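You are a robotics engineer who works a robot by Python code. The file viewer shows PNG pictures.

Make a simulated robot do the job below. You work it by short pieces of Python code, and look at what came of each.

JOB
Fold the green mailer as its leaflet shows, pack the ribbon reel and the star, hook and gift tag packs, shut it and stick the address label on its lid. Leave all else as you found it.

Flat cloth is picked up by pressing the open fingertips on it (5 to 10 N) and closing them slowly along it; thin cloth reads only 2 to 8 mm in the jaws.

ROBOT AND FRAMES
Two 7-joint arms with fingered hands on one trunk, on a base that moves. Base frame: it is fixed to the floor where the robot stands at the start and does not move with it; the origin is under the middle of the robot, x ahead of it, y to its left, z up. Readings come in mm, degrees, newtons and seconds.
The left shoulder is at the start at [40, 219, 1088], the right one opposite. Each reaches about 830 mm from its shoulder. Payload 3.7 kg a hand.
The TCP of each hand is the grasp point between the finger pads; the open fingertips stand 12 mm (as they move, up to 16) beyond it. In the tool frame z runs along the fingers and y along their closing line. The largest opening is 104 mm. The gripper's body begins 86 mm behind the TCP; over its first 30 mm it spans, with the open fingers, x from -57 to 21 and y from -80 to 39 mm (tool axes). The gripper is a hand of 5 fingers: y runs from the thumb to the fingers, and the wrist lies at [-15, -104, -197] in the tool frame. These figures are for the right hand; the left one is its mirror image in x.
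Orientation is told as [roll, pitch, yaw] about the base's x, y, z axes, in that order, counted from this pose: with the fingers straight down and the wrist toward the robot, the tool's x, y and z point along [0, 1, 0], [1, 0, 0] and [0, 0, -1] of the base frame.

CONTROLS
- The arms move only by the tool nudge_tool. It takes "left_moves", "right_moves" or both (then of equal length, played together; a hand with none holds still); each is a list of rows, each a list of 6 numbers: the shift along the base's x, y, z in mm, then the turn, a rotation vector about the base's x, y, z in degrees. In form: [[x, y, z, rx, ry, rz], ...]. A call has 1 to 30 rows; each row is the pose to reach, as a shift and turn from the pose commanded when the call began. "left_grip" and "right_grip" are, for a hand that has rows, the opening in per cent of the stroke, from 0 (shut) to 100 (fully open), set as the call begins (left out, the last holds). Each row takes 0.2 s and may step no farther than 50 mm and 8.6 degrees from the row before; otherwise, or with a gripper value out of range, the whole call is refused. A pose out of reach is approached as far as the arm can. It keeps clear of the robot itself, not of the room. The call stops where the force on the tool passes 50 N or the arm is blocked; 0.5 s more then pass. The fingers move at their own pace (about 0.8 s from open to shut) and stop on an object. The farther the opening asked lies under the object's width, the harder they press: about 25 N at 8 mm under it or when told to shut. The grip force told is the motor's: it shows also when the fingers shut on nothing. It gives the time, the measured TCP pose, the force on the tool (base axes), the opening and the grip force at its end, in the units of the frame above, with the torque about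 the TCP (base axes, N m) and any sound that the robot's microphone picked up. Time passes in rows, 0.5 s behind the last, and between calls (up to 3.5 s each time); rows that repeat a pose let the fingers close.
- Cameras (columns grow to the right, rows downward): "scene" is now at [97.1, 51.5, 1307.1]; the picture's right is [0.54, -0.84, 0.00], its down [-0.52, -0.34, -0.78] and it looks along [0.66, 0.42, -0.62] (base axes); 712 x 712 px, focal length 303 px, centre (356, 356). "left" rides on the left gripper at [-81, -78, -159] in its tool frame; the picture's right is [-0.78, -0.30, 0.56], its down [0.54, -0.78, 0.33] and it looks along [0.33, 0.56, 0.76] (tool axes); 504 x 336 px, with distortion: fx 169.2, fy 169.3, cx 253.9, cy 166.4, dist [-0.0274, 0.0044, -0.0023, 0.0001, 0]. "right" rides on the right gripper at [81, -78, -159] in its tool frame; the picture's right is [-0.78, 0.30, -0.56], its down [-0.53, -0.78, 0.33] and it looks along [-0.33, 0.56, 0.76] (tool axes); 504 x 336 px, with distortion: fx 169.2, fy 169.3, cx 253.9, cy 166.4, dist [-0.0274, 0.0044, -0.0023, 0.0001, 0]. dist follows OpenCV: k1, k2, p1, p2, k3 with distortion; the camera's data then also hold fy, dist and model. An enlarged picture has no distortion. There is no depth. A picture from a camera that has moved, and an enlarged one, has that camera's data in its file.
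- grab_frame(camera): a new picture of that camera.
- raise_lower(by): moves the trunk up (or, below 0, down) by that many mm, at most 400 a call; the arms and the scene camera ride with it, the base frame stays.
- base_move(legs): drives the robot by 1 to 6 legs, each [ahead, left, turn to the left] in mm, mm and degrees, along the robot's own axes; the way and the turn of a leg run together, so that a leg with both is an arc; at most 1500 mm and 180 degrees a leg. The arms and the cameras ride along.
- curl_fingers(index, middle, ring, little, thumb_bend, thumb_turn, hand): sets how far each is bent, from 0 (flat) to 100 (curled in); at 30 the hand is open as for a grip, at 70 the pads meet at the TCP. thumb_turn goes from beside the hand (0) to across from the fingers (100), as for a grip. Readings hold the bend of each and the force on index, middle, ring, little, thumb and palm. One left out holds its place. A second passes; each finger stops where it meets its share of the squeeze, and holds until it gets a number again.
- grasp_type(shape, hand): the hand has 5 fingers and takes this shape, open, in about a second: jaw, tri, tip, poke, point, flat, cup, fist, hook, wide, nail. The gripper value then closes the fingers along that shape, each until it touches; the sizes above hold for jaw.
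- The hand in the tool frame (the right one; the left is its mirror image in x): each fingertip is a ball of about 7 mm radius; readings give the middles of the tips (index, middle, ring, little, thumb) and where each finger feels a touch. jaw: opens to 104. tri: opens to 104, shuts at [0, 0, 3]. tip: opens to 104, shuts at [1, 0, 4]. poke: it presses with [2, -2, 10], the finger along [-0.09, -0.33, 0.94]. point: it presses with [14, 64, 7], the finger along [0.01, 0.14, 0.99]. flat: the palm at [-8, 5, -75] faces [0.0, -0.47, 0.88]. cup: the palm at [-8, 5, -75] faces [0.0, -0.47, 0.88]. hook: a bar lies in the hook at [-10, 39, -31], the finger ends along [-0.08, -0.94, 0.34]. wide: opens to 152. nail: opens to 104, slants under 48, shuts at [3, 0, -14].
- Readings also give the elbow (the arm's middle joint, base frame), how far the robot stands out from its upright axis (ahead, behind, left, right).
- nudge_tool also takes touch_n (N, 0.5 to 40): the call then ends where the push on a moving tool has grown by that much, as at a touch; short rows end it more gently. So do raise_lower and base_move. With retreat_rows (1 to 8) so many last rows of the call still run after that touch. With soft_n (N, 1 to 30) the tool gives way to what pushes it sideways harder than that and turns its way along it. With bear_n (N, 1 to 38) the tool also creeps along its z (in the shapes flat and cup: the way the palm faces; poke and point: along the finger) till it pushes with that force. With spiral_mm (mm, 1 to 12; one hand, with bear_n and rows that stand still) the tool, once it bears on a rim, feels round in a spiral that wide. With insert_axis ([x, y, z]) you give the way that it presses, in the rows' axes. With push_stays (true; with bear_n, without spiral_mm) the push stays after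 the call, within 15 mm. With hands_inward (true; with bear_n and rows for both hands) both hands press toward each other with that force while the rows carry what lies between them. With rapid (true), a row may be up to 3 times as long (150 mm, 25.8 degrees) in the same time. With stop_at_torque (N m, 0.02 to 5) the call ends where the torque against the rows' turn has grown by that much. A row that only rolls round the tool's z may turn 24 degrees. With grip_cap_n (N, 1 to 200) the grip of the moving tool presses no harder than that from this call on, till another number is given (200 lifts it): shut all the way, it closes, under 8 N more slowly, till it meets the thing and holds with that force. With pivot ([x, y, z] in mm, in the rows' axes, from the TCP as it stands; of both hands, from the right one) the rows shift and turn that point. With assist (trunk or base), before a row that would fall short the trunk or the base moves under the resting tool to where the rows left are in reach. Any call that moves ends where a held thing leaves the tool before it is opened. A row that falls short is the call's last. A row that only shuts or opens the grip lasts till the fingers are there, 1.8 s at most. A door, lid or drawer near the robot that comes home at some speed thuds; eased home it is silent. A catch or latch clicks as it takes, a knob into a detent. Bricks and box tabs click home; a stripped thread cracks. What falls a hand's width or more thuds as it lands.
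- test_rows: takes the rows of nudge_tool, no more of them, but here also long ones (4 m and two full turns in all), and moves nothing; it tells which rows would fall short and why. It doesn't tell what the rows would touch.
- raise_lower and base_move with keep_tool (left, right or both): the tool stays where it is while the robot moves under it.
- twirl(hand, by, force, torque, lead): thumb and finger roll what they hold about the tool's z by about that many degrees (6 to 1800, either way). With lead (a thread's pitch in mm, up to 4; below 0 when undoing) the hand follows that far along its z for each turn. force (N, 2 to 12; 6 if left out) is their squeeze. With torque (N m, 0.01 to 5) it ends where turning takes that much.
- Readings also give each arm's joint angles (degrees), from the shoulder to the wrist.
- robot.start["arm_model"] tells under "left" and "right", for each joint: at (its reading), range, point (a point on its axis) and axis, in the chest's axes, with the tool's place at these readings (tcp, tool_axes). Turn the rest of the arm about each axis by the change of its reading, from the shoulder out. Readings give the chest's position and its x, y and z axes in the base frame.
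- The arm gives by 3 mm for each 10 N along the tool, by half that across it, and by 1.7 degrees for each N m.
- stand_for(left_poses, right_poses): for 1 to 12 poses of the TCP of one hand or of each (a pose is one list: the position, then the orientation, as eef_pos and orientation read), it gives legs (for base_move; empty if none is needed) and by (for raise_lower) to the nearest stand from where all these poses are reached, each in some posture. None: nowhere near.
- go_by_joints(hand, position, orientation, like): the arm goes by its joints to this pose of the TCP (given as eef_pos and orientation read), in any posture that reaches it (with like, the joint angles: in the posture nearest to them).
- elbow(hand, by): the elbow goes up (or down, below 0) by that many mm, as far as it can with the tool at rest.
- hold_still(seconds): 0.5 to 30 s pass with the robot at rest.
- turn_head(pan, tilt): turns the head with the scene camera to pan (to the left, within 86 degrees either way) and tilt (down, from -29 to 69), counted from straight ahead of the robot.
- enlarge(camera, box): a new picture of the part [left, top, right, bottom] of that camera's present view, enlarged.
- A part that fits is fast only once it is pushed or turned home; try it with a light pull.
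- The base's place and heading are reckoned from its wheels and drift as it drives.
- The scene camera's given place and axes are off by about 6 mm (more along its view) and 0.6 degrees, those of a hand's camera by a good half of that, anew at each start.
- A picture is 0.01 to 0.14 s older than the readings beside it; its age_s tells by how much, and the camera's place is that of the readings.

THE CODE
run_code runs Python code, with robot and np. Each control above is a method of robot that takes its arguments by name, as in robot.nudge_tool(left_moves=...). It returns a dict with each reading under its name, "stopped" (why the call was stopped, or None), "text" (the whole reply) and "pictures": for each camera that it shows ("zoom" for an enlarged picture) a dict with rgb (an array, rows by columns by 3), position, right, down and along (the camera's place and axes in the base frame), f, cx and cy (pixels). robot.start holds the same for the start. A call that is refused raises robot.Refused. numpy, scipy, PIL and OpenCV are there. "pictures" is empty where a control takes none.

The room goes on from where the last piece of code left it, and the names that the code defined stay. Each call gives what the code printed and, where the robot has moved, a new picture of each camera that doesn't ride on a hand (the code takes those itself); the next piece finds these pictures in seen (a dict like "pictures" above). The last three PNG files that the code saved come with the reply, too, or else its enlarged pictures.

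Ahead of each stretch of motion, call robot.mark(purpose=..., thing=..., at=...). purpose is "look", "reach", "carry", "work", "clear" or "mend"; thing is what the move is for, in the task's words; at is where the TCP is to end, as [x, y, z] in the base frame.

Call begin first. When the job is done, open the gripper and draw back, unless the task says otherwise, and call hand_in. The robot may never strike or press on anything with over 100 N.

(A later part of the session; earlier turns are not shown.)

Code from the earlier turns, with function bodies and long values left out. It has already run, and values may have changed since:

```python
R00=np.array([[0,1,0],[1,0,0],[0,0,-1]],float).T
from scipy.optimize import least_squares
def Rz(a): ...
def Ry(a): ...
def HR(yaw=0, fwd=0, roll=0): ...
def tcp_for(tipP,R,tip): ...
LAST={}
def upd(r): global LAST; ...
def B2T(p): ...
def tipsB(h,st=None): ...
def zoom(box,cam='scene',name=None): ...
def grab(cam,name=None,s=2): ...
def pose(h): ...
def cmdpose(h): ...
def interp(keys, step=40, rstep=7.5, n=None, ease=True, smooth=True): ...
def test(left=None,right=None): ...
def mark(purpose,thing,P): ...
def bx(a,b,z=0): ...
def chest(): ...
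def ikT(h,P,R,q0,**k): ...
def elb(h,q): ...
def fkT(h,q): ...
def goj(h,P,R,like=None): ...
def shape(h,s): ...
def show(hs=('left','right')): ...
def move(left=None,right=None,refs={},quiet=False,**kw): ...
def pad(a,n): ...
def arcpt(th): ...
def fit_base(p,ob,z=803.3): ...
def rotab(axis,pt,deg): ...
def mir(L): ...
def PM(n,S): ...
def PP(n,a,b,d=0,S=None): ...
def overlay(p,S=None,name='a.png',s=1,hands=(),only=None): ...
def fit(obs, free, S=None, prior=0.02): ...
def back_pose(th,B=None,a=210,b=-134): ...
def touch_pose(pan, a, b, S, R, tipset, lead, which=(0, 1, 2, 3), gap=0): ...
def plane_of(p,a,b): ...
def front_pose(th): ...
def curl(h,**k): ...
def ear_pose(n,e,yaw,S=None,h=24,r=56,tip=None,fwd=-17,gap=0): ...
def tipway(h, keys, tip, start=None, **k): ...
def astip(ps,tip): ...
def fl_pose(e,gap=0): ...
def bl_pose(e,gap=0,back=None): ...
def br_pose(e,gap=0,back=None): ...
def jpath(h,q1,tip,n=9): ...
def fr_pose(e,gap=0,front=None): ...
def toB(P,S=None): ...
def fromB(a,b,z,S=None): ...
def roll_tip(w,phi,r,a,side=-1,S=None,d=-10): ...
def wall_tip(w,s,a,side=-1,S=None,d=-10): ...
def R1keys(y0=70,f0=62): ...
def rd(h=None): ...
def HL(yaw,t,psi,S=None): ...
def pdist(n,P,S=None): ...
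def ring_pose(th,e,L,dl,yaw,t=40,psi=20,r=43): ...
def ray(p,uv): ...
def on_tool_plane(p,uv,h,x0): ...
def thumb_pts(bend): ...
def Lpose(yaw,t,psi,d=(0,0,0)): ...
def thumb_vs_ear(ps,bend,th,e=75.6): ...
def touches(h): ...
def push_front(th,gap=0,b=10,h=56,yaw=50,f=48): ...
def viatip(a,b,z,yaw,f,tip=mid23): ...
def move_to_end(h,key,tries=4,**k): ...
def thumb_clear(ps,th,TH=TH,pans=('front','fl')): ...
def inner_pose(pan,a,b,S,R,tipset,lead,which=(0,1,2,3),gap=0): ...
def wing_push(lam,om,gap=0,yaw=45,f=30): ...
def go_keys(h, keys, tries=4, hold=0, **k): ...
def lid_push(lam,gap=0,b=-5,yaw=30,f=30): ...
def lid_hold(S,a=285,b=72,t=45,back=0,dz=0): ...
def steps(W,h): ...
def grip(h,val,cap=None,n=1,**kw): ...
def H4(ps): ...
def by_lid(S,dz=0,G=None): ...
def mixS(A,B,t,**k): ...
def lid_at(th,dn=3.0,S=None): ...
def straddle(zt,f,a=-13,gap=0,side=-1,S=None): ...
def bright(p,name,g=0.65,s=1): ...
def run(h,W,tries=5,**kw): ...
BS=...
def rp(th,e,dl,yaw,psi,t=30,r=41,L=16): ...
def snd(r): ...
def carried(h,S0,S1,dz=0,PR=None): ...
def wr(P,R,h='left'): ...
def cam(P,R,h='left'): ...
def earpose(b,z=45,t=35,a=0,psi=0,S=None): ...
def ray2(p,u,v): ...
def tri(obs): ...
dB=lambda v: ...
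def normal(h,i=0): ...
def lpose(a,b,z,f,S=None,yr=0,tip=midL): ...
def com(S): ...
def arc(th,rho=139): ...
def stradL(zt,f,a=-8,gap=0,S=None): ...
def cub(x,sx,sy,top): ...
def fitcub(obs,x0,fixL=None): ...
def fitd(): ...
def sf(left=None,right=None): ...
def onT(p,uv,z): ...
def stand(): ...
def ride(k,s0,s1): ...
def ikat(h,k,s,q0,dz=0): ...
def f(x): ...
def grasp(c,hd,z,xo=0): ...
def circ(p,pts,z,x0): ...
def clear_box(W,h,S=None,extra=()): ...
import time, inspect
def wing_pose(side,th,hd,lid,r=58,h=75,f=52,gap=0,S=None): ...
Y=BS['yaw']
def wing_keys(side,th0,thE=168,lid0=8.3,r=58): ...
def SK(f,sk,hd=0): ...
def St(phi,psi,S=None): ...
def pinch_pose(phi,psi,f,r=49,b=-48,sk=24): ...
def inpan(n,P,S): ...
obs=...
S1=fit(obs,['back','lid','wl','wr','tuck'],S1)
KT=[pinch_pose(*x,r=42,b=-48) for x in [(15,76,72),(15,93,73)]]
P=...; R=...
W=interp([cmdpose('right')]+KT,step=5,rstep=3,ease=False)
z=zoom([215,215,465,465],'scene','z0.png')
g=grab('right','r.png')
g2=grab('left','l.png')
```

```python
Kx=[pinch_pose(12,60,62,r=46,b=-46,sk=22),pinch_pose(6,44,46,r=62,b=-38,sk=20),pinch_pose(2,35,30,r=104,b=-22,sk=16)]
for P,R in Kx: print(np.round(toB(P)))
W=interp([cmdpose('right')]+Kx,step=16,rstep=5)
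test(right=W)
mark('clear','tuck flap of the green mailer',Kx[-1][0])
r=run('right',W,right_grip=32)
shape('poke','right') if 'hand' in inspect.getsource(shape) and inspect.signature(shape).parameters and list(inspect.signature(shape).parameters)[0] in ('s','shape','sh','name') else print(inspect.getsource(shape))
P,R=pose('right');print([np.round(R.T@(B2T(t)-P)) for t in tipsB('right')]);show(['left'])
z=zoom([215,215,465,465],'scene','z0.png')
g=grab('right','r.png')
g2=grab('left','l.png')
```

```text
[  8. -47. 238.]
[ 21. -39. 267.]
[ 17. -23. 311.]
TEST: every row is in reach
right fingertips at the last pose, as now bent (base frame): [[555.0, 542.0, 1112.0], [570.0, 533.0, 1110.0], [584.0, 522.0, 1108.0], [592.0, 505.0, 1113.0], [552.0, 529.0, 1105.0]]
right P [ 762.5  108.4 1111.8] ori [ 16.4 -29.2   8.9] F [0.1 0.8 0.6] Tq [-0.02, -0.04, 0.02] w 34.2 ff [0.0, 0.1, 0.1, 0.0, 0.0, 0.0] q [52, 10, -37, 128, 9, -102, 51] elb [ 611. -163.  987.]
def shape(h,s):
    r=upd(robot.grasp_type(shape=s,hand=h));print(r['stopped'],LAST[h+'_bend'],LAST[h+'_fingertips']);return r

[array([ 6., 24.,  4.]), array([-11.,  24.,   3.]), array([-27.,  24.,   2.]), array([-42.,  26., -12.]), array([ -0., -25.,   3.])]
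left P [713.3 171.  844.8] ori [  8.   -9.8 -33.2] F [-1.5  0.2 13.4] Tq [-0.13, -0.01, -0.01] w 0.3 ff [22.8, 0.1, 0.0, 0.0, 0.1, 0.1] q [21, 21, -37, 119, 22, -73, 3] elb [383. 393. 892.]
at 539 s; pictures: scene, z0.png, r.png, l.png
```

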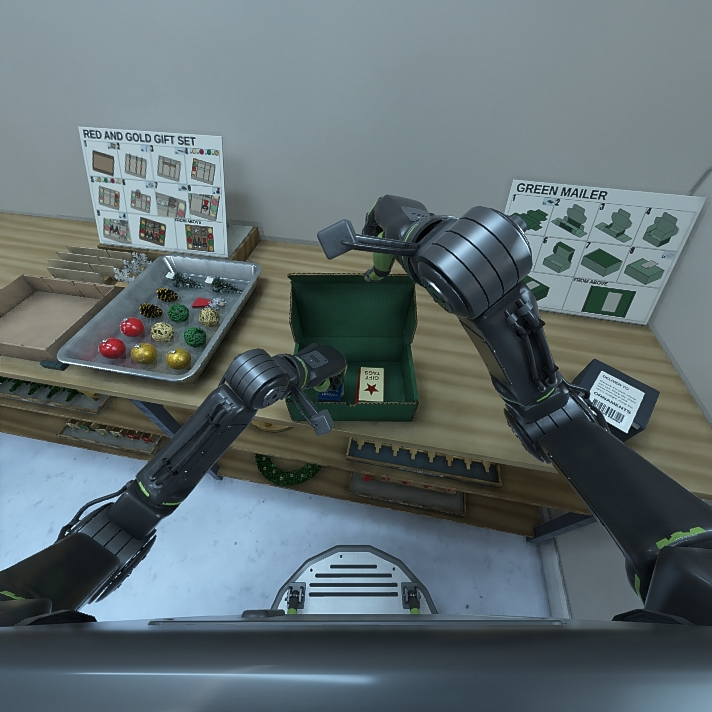

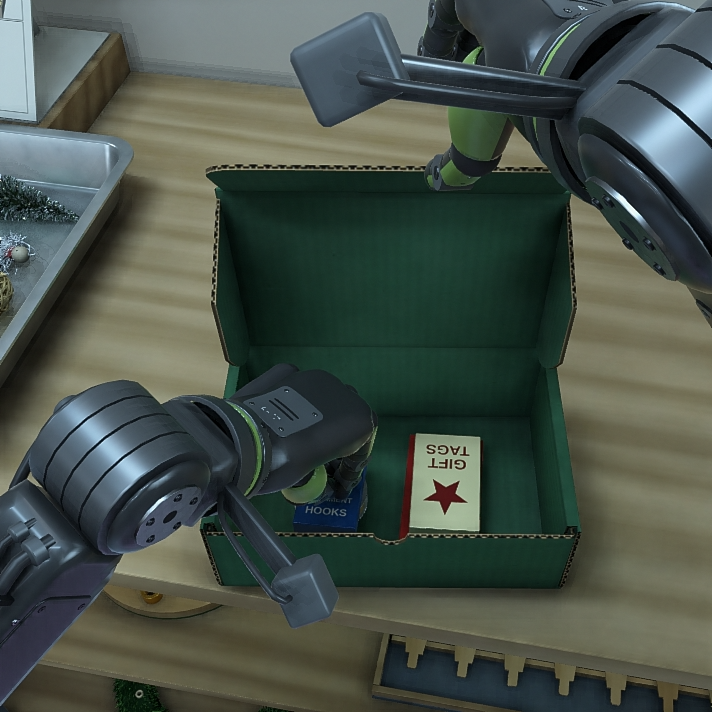

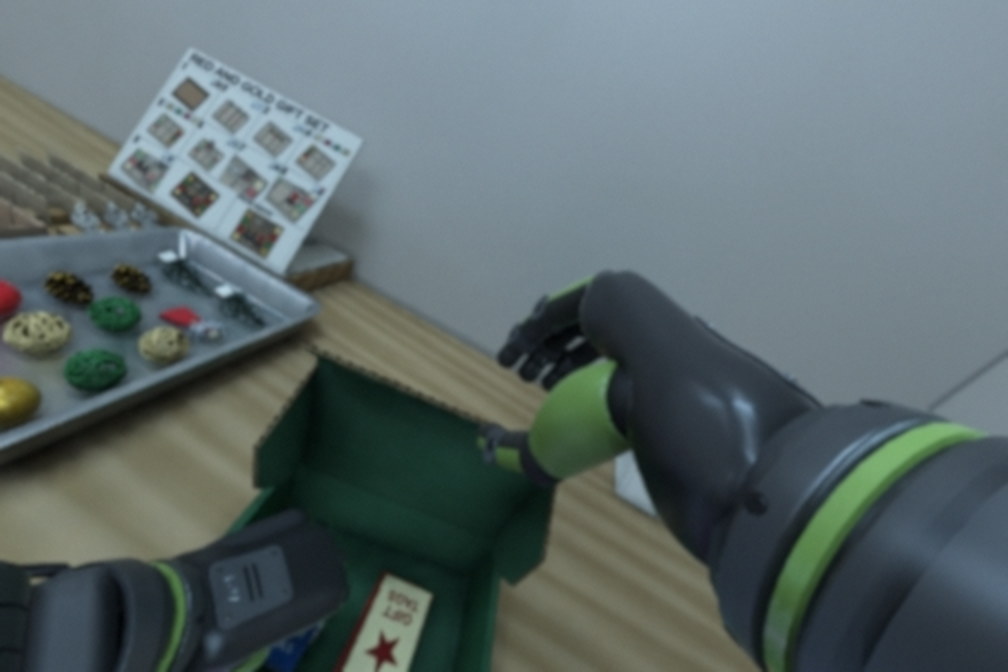

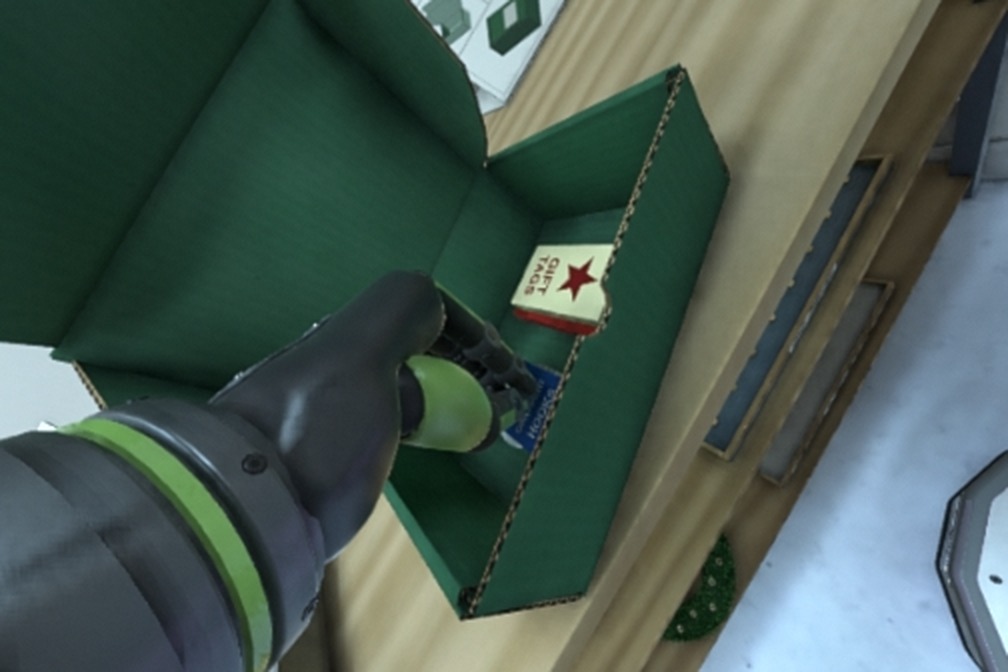

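```python
mark('reach','tuck flap of the green mailer',fromB(60,-12,265))
shape('right','poke')
P,R=pose('right');print([np.round(R.T@(B2T(t)-P)) for t in tipsB('right')])
obs=[(z,'lid',305,109.5,(215,190)),(z,'lid',305,-109.5,(571,193)),(z,'wl',275,177.5,(212,301)),(z,'wr',275,-177.5,(575,305)),(z,'tuck',376,0,(394,168)),(z,'tuck',371,99,(208,172)),
     (g2,'lid',305,109.5,(52/2,354/2)),(g,'wl',275,177.5,(256/2,447/2)),(g,'wl',220,177.5,(254/2,486/2)),(g,'wr',220,-177.5,(513/2,584/2)),(g,'wr',275,-177.5,(545/2,560/2)),(g2,'back',154,-109.5,(481/2,167/2))]
S1=St(2,33)
S1=fit(obs,['back','lid','wl','wr','tuck'],S1);print(S1['back']+S1['lid']-90)
z=zoom([215,215,465,465],'scene','z0.png')
g=grab('right','r.png')
overlay(z,S1,'a.png',only=('lid','wl','wr','tuck','back'));overlay(g,S1,'c.png',s=2,only=('lid','wl','wr','tuck','back'))
```

```text
None [66.0, 92.0, 92.0, 92.0, 100.0, 96.0] [[2.0, 6.9, 5.3], [-9.3, -3.3, -44.8], [-24.3, -7.3, -50.9], [-38.8, -9.1, -56.0], [9.9, -0.4, -38.7]]
[array([2., 7., 5.]), array([ -9.,  -3., -45.]), array([-24.,  -7., -51.]), array([-39.,  -9., -56.]), array([ 10.,  -0., -39.])]
{'back': 85.4, 'lid': 6.9, 'wl': 89.6, 'wr': 88.3, 'tuck': 41.1} res [ 1.2  0.6 -2.5 -0.5 -0.2  1.1 -0.6 -1.3 -1.9  1.5  2.7 -1.7 -1.1  3.6  0.1 -0.2 -0.2  2.3  1.1  1.3  0.7 -1.3 -0.6  3.6]
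2.306622482363778
at 541 s; pictures: scene, r.png, a.png, c.png
```

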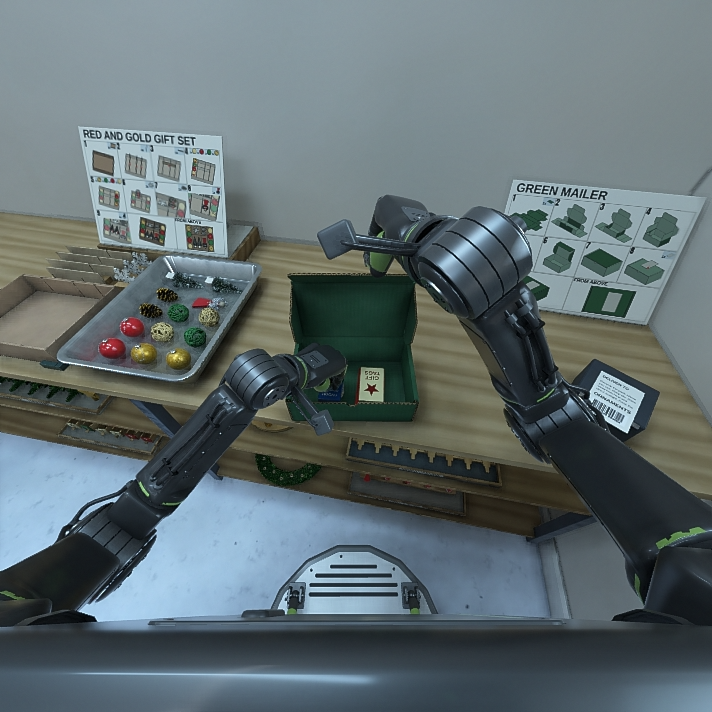

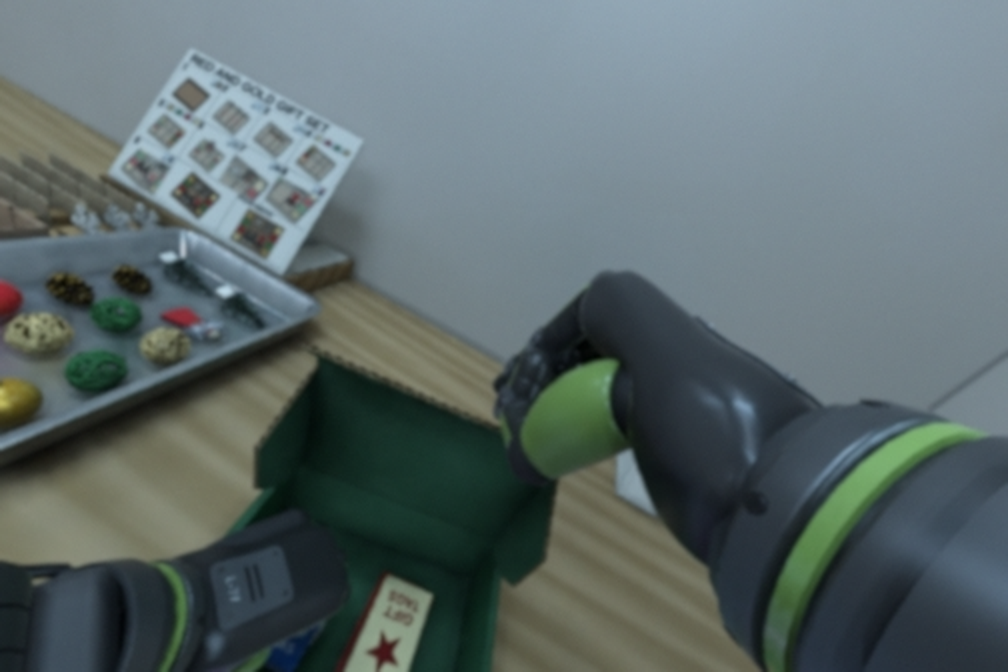

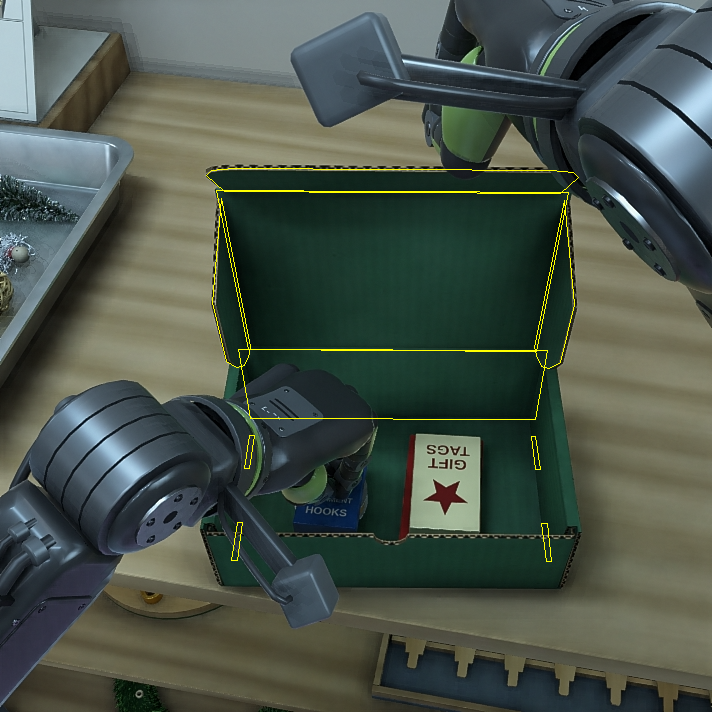

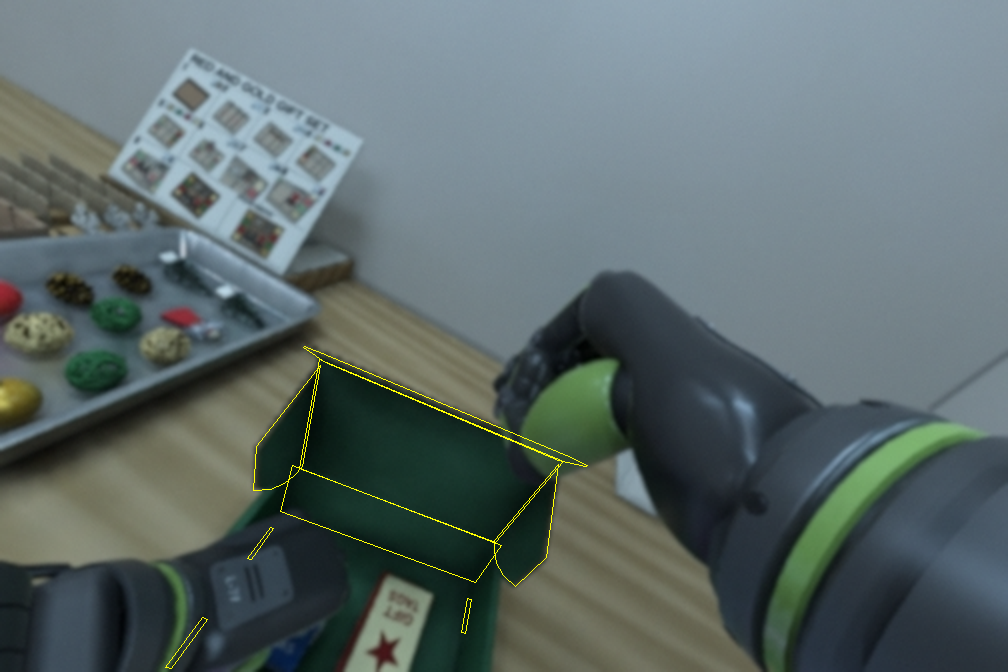

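```python
BS.update(back=84.5,lid=7.8,tuck=41.0,wl=89.3,wr=88.4)
upd(robot.hold_still(seconds=0.5)) if False else None
TIPR=np.array([2.3,2.0,4.0])
def push_pose(phi,psi,f,r,b=-2,sk=16,gap=0,S=None):
    R=SK(f,sk);return tcp_for(PP('tuck',305+r,b,-10-gap,St(phi,psi,S)),R,TIPR),R
KA=[(fromB(42,-12,303),SK(29,16)),push_pose(2.3,41,29,57,gap=7)]
KB=[push_pose(*x) for x in [(2.3,41,29,56),(12,54,31,55),(22,58,34,54),(37,58,41,53),(52,58,48,52)]]
KC=[push_pose(*x) for x in [(55,80,54,50),(57,95,58,48),(59,105,60,47),(63,104,62,46),(67,102,63,46)]]
for P,R in KA+KB+KC: print(np.round(toB(P)),'cam',np.round(toB(P+R@[81,-78,-159])),'wr',np.round(toB(P+R@[-15,-104,-197])))
Rlid=Rz(Y)@Ry(18)@Rz(-70)@Ry(-8)@R00
def lid_pose(phi,h=28,b=8,gap=0,R=None,S=None):
    R=Rlid if R is None else R;S=St(phi,58,S);M=PM('lid',S);n=-M[:3,2]
    tips=[np.array(t,float) for t in [(-6,7,4),(11,7,4),(0,-8,3)]]
    t=min(tips,key=lambda t:(R@t)@n)
    return tcp_for(PP('lid',154+h,b,-10-gap,S),R,t),R
Pl,Rl=pose('left');refL=(Pl-Rl@np.array([0,0,-0.63*13.5]),Rl)
print(np.round(toB(Pl)),np.round(toB(refL[0])))
LA=[(Pl+[0,0,3],Rl),(fromB(-32,50,98),Rl),(fromB(-64,80,116),Rz(Y)@Ry(-10)@Rz(-46)@R00),(fromB(-62,178,135),HR(Y-56,10))]
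LB=[(fromB(25,210,165),Rz(Y)@Ry(8)@Rz(-66)@Ry(-8)@R00),(fromB(84,130,165),Rlid),lid_pose(52,gap=26),lid_pose(52,gap=9)]
for P,R in LA+LB: print(np.round(toB(P)),'cam',np.round(toB(P+R@[-81,-78,-159])),'wr',np.round(toB(P+R@[15,-104,-197])))
WLA=interp([(Pl,Rl)]+LA,step=24);n=len(WLA);WRA=interp([cmdpose('right')]+KA,n=n)
print(n,clear_box(WLA,'left',extra=[(-58,-10,-100),(-6,7,4),(-42,10,-12),(0,-8,3)]))
WRB=interp([KA[-1]]+KB,step=13,rstep=4);n=len(WRB);WLB=interp([LA[-1]]+LB,n=n);print(n,steps(WLB,'left'))
phis=np.interp(np.arange(n),[0,n*0.15,n-1],[2,5,52])
print([clear_box([w],'left',St(p,57),extra=[(-58,-10,-100),(-6,7,4),(-42,10,-12),(0,-8,3)])[0][:2] for w,p in zip(WLB,phis)])
test(right=KA+KB+KC);test(left=LA+LB)
```

```text
[ 42. -12. 303.] cam [-111.   22.  418.] wr [-139.  -81.  415.]
[ 48.  -5. 279.] cam [-105.   29.  395.] wr [-133.  -74.  391.]
[ 43.  -5. 274.] cam [-110.   29.  389.] wr [-138.  -74.  386.]
[  3.  -5. 254.] cam [-154.   29.  364.] wr [-181.  -74.  359.]
[-27.  -5. 234.] cam [-190.   29.  336.] wr [-217.  -74.  329.]
[-63.  -5. 200.] cam [-237.   29.  281.] wr [-263.  -74.  272.]
[-90.  -5. 158.] cam [-272.   29.  218.] wr [-297.  -74.  205.]
[-84.  -5. 132.] cam [-272.   29.  172.] wr [-295.  -74.  157.]
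[-76.  -5. 119.] cam [-266.   29.  145.] wr [-288.  -74.  128.]
[-70.  -5. 109.] cam [-260.   29.  129.] wr [-282.  -74.  112.]
[-72.  -5. 100.] cam [-263.   29.  113.] wr [-284.  -74.   95.]
[-75.  -5.  90.] cam [-267.   29.  100.] wr [-287.  -74.   81.]
[-19.  45.  42.] [-17.  45.  33.]
[-19.  45.  44.] cam [-163.   39.  175.] wr [-127.  128.  221.]
[-32.  50.  98.] cam [-176.   44.  229.] wr [-140.  133.  275.]
[-64.  80. 116.] cam [-202.   80.  253.] wr [-159.  165.  299.]
[-62. 178. 135.] cam [-188.  219.  278.] wr [-126.  300.  311.]
[ 25. 210. 165.] cam [-68. 268. 326.] wr [ 11. 335. 349.]
[ 84. 130. 165.] cam [ 25. 196. 338.] wr [111. 258. 346.]
[ 88.   1. 122.] cam [ 28.  67. 296.] wr [115. 129. 303.]
[ 77.   1. 109.] cam [ 18.  67. 282.] wr [104. 129. 290.]
11 [(19, 'front', (0, -45, 5)), (21, 'front', (0, -45, 5)), (21, 'wl', (55, 40, -60))]
18 (np.float64(172.9), np.float64(17.1))
[(48, 'wl'), (46, 'wl'), (48, 'wl'), (50, 'wl'), (51, 'wl'), (46, 'wl'), (35, 'wl'), (38, 'lid'), (18, 'wl'), (19, 'lid'), (28, 'lid'), (29, 'lid'), (28, 'lid'), (25, 'lid'), (20, 'lid'), (16, 'lid'), (7, 'lid'), (5, 'lid')]
TEST: every row is in reach
right fingertips at the last pose, as now bent (base frame): [[479.0, 486.0, 897.0], [464.0, 437.0, 907.0], [474.0, 423.0, 905.0], [484.0, 412.0, 904.0], [452.0, 453.0, 911.0]]
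TEST: every row is in reach
left fingertips at the last pose, as now bent (base frame): [[578.0, 582.0, 904.0], [584.0, 598.0, 900.0], [592.0, 612.0, 898.0], [602.0, 628.0, 905.0], [577.0, 591.0, 905.0]]
at 541 s; pictures: scene
```

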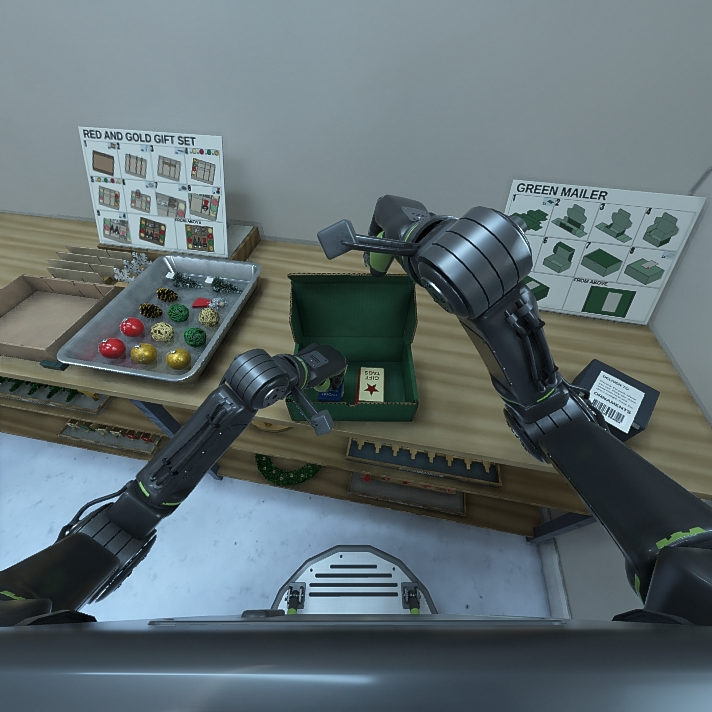

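```python
KB=[push_pose(*x) for x in [(2.3,41,29,56),(12,54,31,55),(22,58,33,54),(37,58,37,53),(52,58,42,52)]]
LB=[(fromB(25,218,165),Rz(Y)@Ry(8)@Rz(-66)@Ry(-8)@R00),(fromB(92,150,168),Rlid),lid_pose(52,gap=26)]
mark('clear','green mailer',LA[-1][0])
r=move(left=WLA,right=WRA,refs={'left':refL})
P,R=pose('right');print([np.round(R.T@(B2T(t)-P),1) for t in tipsB('right')])
z=zoom([215,215,465,465],'scene','z0.png')
g=grab('right','r.png')
g2=grab('left','l.png')
overlay(g2,BS,'a.png',s=2,hands=('right',))
```

```text
left P [646.1 294.9 935.8] ori [  0.2  -9.3 -46.7] F [0.4 0.1 0. ] Tq [-0.0, -0.02, -0.02] w 0.3 ff [0.0, 0.0, 0.1, 0.0, 0.0, 0.0] q [19, 41, -8, 126, 71, -83, -16] elb [340. 493. 943.]
right P [ 786.6  132.4 1081.8] ori [ 15.9 -28.9   9.4] F [-0.5 -0.3 -0.1] Tq [-0.03, 0.01, 0.02] w 0.0 ff [0.0, 0.0, 0.0, 0.0, 0.0, 0.0] q [53, 13, -44, 122, 8, -94, 56] elb [ 614. -175.  988.]
[array([ 2.9, -0.3,  3.7]), array([ -8.9,  -4.1, -46.9]), array([-24.8,  -6.8, -54.2]), array([-36.4,  -9.1, -61.7]), array([  6.1,  -2.9, -40.8])]
at 544 s; pictures: scene, r.png, l.png, a.png
```

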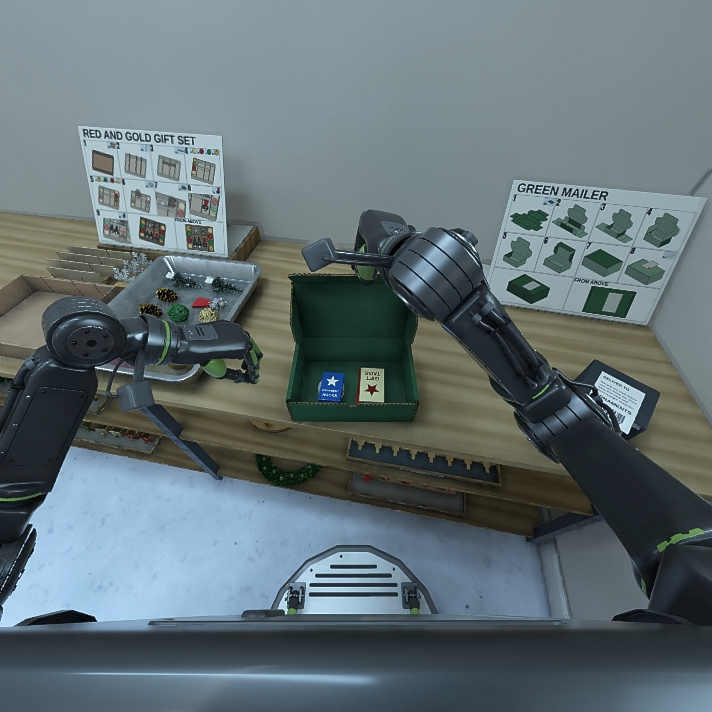

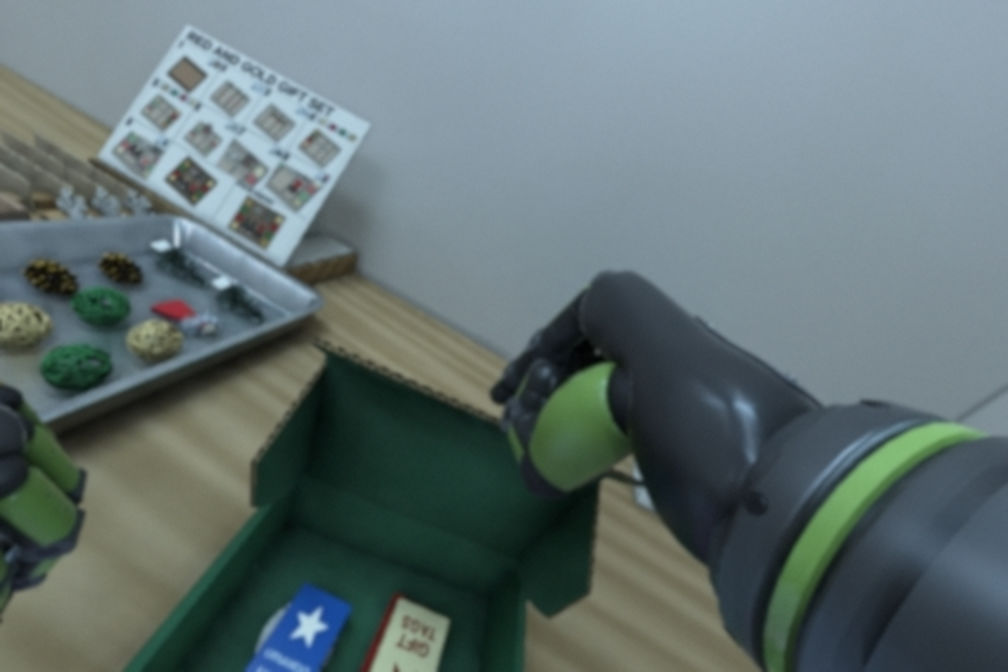

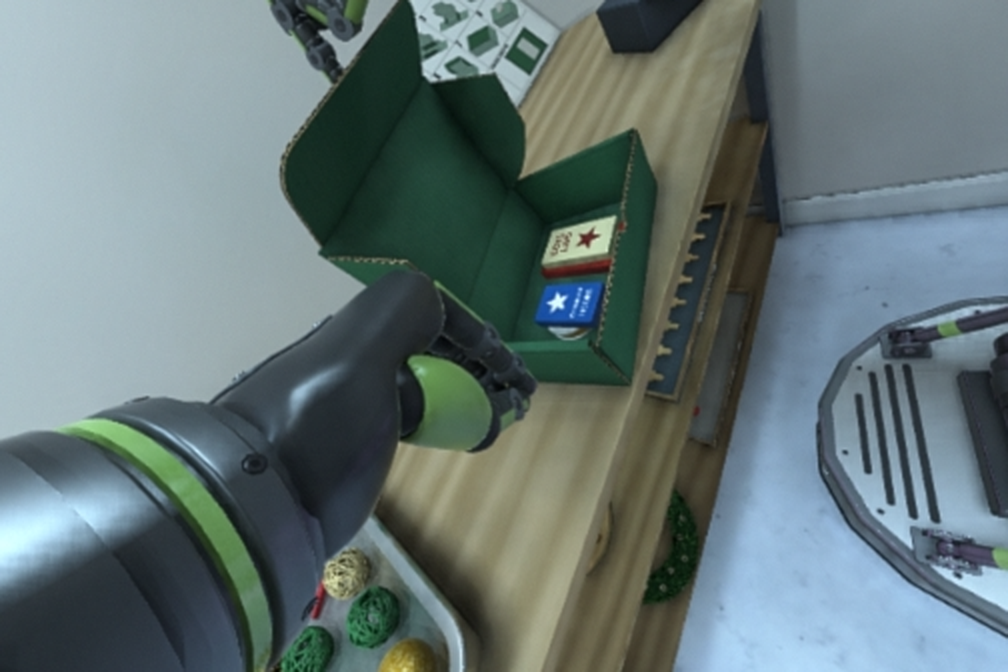

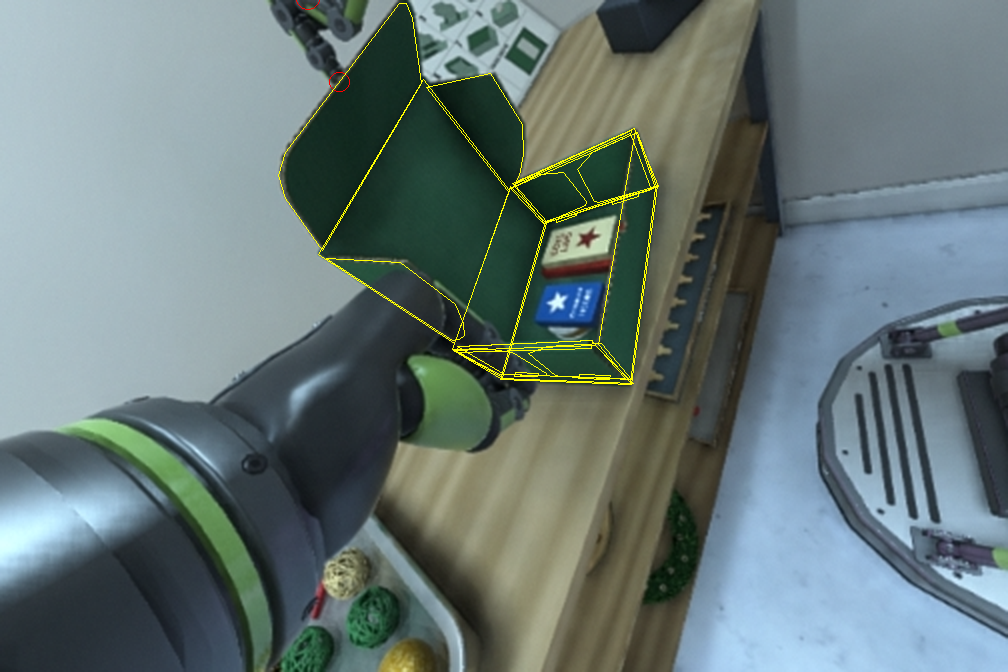

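```python
TIPR=np.array([2.9,-0.3,3.7])
KB=[push_pose(*x) for x in [(2.3,41,29,56),(11,55,31,55),(22,59,33,54),(37,58,37,53),(52,58,42,52)]]
mark('work','lid of the green mailer',KB[-1][0])
WR=interp([cmdpose('right')]+KB[:3],step=12,rstep=4);n=len(WR)
WL=interp([cmdpose('left'),(fromB(-25,215,152),HR(Y-61,9)),LB[0]],n=n)
r=move(left=WL,right=WR);touches('right')
z=zoom([215,235,465,485],'scene','z0.png')
g2=grab('left','l.png')
overlay(g2,St(22,59),'a.png',s=2,hands=('right',));overlay(z,St(22,59),'b.png',hands=('right',))
```

```text
left P [728.  347.7 968.9] ori [ -7.6  -4.6 -55.4] F [ 0.7 -0.  -0.1] Tq [0.0, 0.04, -0.02] w 0.3 ff [0.0, 0.0, 0.1, 0.0, 0.1, 0.0] q [46, 37, -18, 91, 83, -96, -32] elb [ 443.  488. 1003.]
right P [ 715.4  120.1 1038.3] ori [ 16.3 -33.    9.5] F [-0.3 -0.5  2. ] Tq [-0.01, 0.03, 0.05] w 0.0 ff [2.1, 0.0, 0.0, 0.0, 0.0, 0.0] q [42, 17, -53, 137, -6, -96, 62] elb [ 573. -199.  946.]
['right_touch: [[0.6, -4.3, 5.4], -, -, -, -]'] [2.1, 0.0, 0.0, 0.0, 0.0, 0.0] [72.0, 93.0, 95.0, 96.0, 100.0, 100.0] [6.1, -2.9, -40.8]
at 547 s; pictures: scene, l.png, a.png, b.png
```

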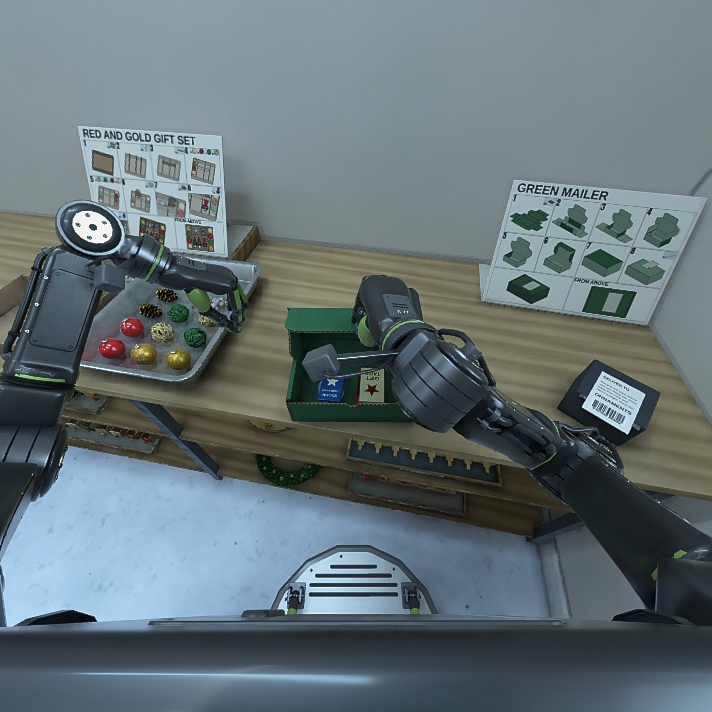

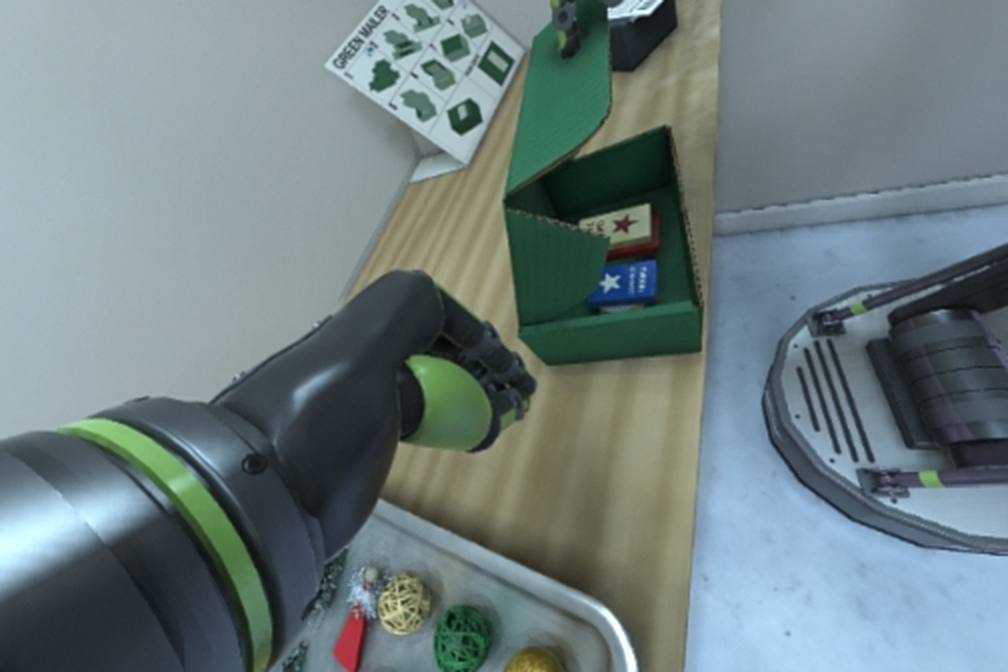

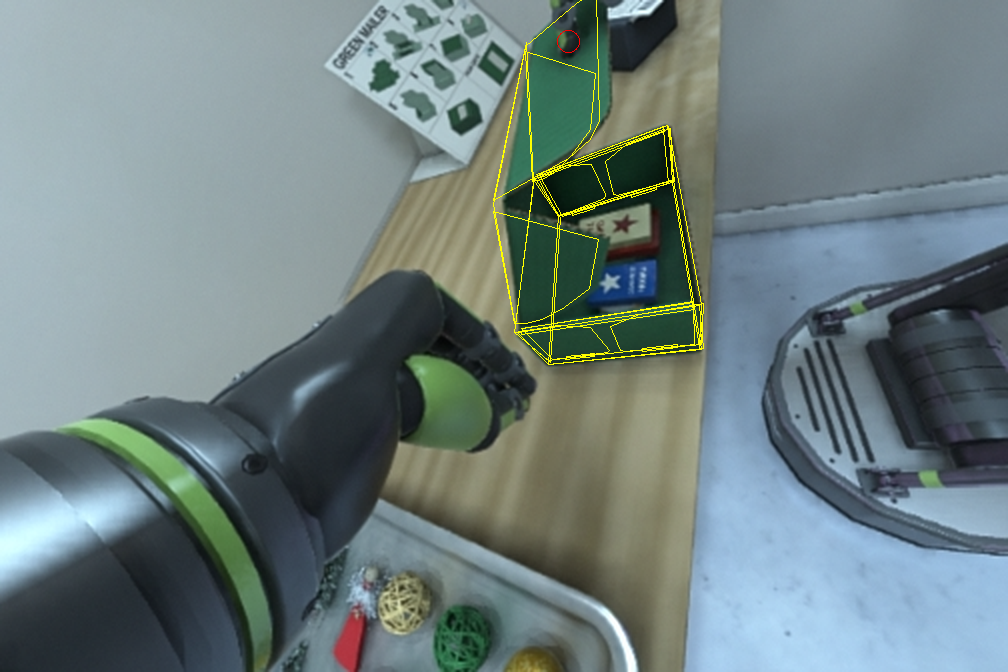

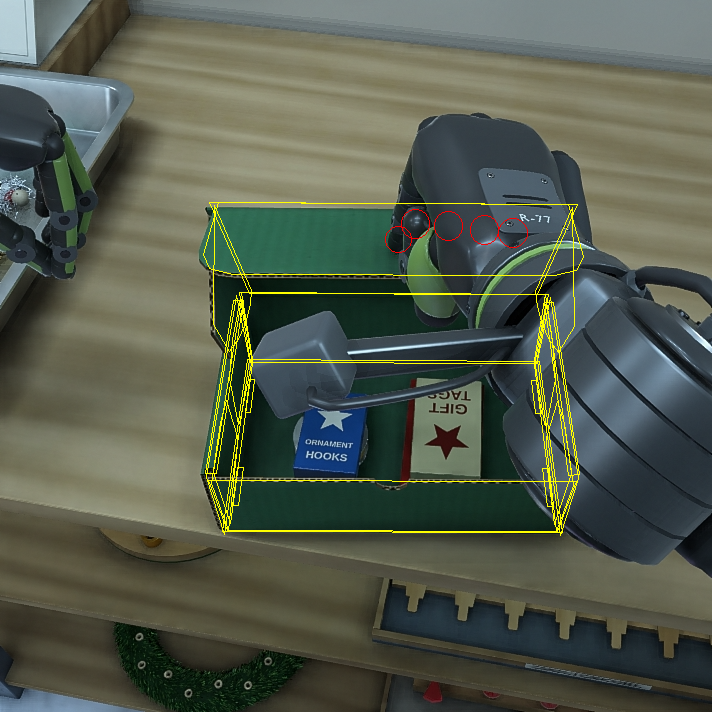

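```python
obs=[(z,'lid',305,109.5,(207,208),-3),(z,'tuck',376,50,(300,276)),(z,'tuck',371,99,(201,264)),(z,'wl',275,177.5,(213,335)),
     (g2,'lid',305,109.5,(504/2,203/2)),(g2,'wl',275,177.5,(610/2,237/2)),(g2,'tuck',371,99,(603/2,122/2)),(g2,'front',-154,-117.5,(668/2,126/2)),(g2,'base',-77.5,120.5,(700/2,349/2),-3),(g2,'base',77.5,120.5,(548/2,364/2),-3),(z,'base',-77.5,120.5,(220,531),-3)]
S1=St(24,56)
S1=fit(obs,['u','v','back','lid','wl','tuck','front'],S1);print(S1['back']+S1['lid']-90)
P,R=pose('right');print(inpan('tuck',P+R@TIPR,S1))
def path_ik(W,h):
    out=[]
    sh=B2T(LAST['chest position'])
    for P,R in W: out.append(np.round(wr(P,R,h)))
    return out
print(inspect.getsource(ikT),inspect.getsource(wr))
KB2=[push_pose(37,57,38,48,sk=10),push_pose(52,57,43,47,sk=5)]
KC=[push_pose(*x,sk=5) for x in [(55,80,45,45),(57,95,46,44),(59,105,47,43),(63,104,47,42),(67,102,47,42)]]
test(right=KB2+KC)
```

```text
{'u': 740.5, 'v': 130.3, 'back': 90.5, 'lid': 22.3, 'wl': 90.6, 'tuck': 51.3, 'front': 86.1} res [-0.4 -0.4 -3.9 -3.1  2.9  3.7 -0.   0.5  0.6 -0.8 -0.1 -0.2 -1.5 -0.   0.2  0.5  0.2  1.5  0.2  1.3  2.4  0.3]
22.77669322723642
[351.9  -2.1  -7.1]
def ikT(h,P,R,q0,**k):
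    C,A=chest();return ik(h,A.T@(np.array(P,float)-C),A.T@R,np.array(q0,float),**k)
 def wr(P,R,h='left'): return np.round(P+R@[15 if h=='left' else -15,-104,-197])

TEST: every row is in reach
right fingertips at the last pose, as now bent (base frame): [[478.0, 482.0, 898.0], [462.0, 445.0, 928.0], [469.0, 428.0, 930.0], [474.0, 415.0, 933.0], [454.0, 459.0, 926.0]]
at 547 s; pictures: scene
```

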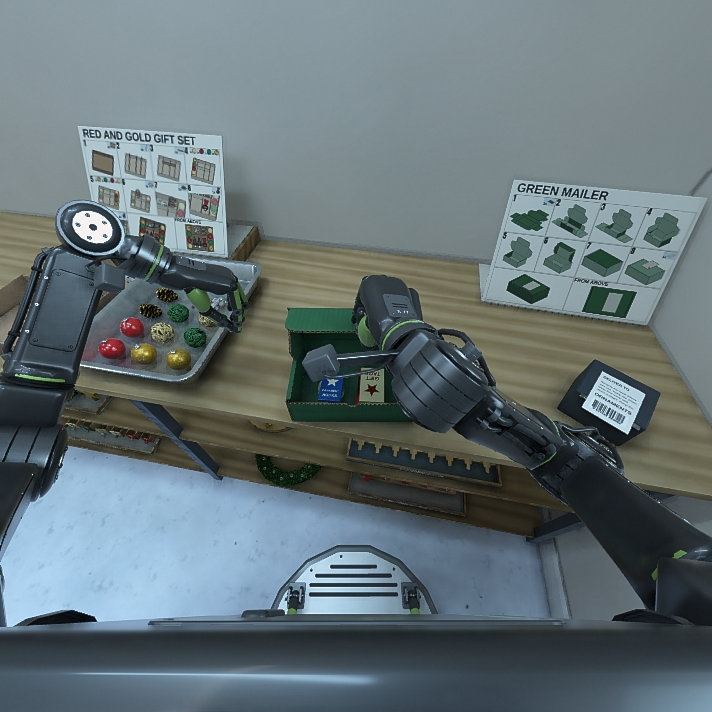

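```python
BS.update(u=739.8,v=129.8,back=87.5,front=86.4)
P,R=pose('right')
def solve_state(tip,r,S=None):
    f=lambda x:(toB(PP('tuck',305+r,-2,-10,St(x[0],x[1],S)))-toB(tip))[[0,2]]
    return least_squares(f,[30,60]).x
print([np.round(solve_state(P+R@TIPR,r),1) for r in (46,48,50)])
KB2=[push_pose(37,56,38,48,sk=10),push_pose(52,57,43,47,sk=5)]
LB=[(fromB(90,150,168),Rlid),lid_pose(52,gap=24)]
WR=interp([cmdpose('right')]+KB2,step=9,rstep=4);n=len(WR)
WL=interp([cmdpose('left')]+LB,n=n)
print(n,steps(WL,'left'))
phis=np.interp(np.arange(n),[0,n-1],[23,52])
print([clear_box([w],'left',St(p,57),extra=[(-58,-10,-100),(-6,7,4),(-42,10,-12),(0,-8,3)])[0][:2] for w,p in zip(WL,phis)])
r=move(left=WL+[WL[-1]],right=WR+[WR[-1]]);touches('right')
z=zoom([235,260,465,490],'scene','z0.png')
g2=grab('left','l.png');g=grab('right','r.png')
overlay(g2,St(52,57),'a.png',s=2,hands=('right',));overlay(z,St(52,57),'b.png',hands=('right',));overlay(g,St(52,57),'c.png',s=2,hands=('left',))
```

```text
[array([24.7, 49.8]), array([23.6, 53.2]), array([22.5, 56.1])]
14 (np.float64(24.5), np.float64(2.5))
[(53, 'wl'), (54, 'wl'), (56, 'wl'), (48, 'wl'), (47, 'lid'), (48, 'lid'), (50, 'lid'), (52, 'lid'), (45, 'lid'), (38, 'lid'), (32, 'lid'), (25, 'lid'), (20, 'lid'), (20, 'lid')]
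left P [819.6 146.2 924.6] ori [-16.7  -1.3 -59.2] F [-0.4  0.7  0.7] Tq [-0.02, 0.01, 0.01] w 0.3 ff [0.0, 0.1, 0.0, 0.0, 0.0, 0.0] q [60, 7, -34, 60, 71, -88, -31] elb [ 553.  345. 1023.]
right P [653.  108.  966.3] ori [  4.9 -43.    9.7] F [-1.1 -0.1  2. ] Tq [-0.0, 0.01, 0.01] w 0.0 ff [2.0, 0.1, 0.1, 0.0, 0.1, 0.0] q [30, 17, -78, 138, -44, -99, 64] elb [ 522. -205.  905.]
['right_touch: [[1.2, -3.3, 8.4], -, -, -, -]'] [2.0, 0.1, 0.1, 0.0, 0.1, 0.0] [73.0, 93.0, 95.0, 96.0, 100.0, 100.0] [6.1, -2.9, -40.8]
at 551 s; pictures: scene, a.png, b.png, c.png
```

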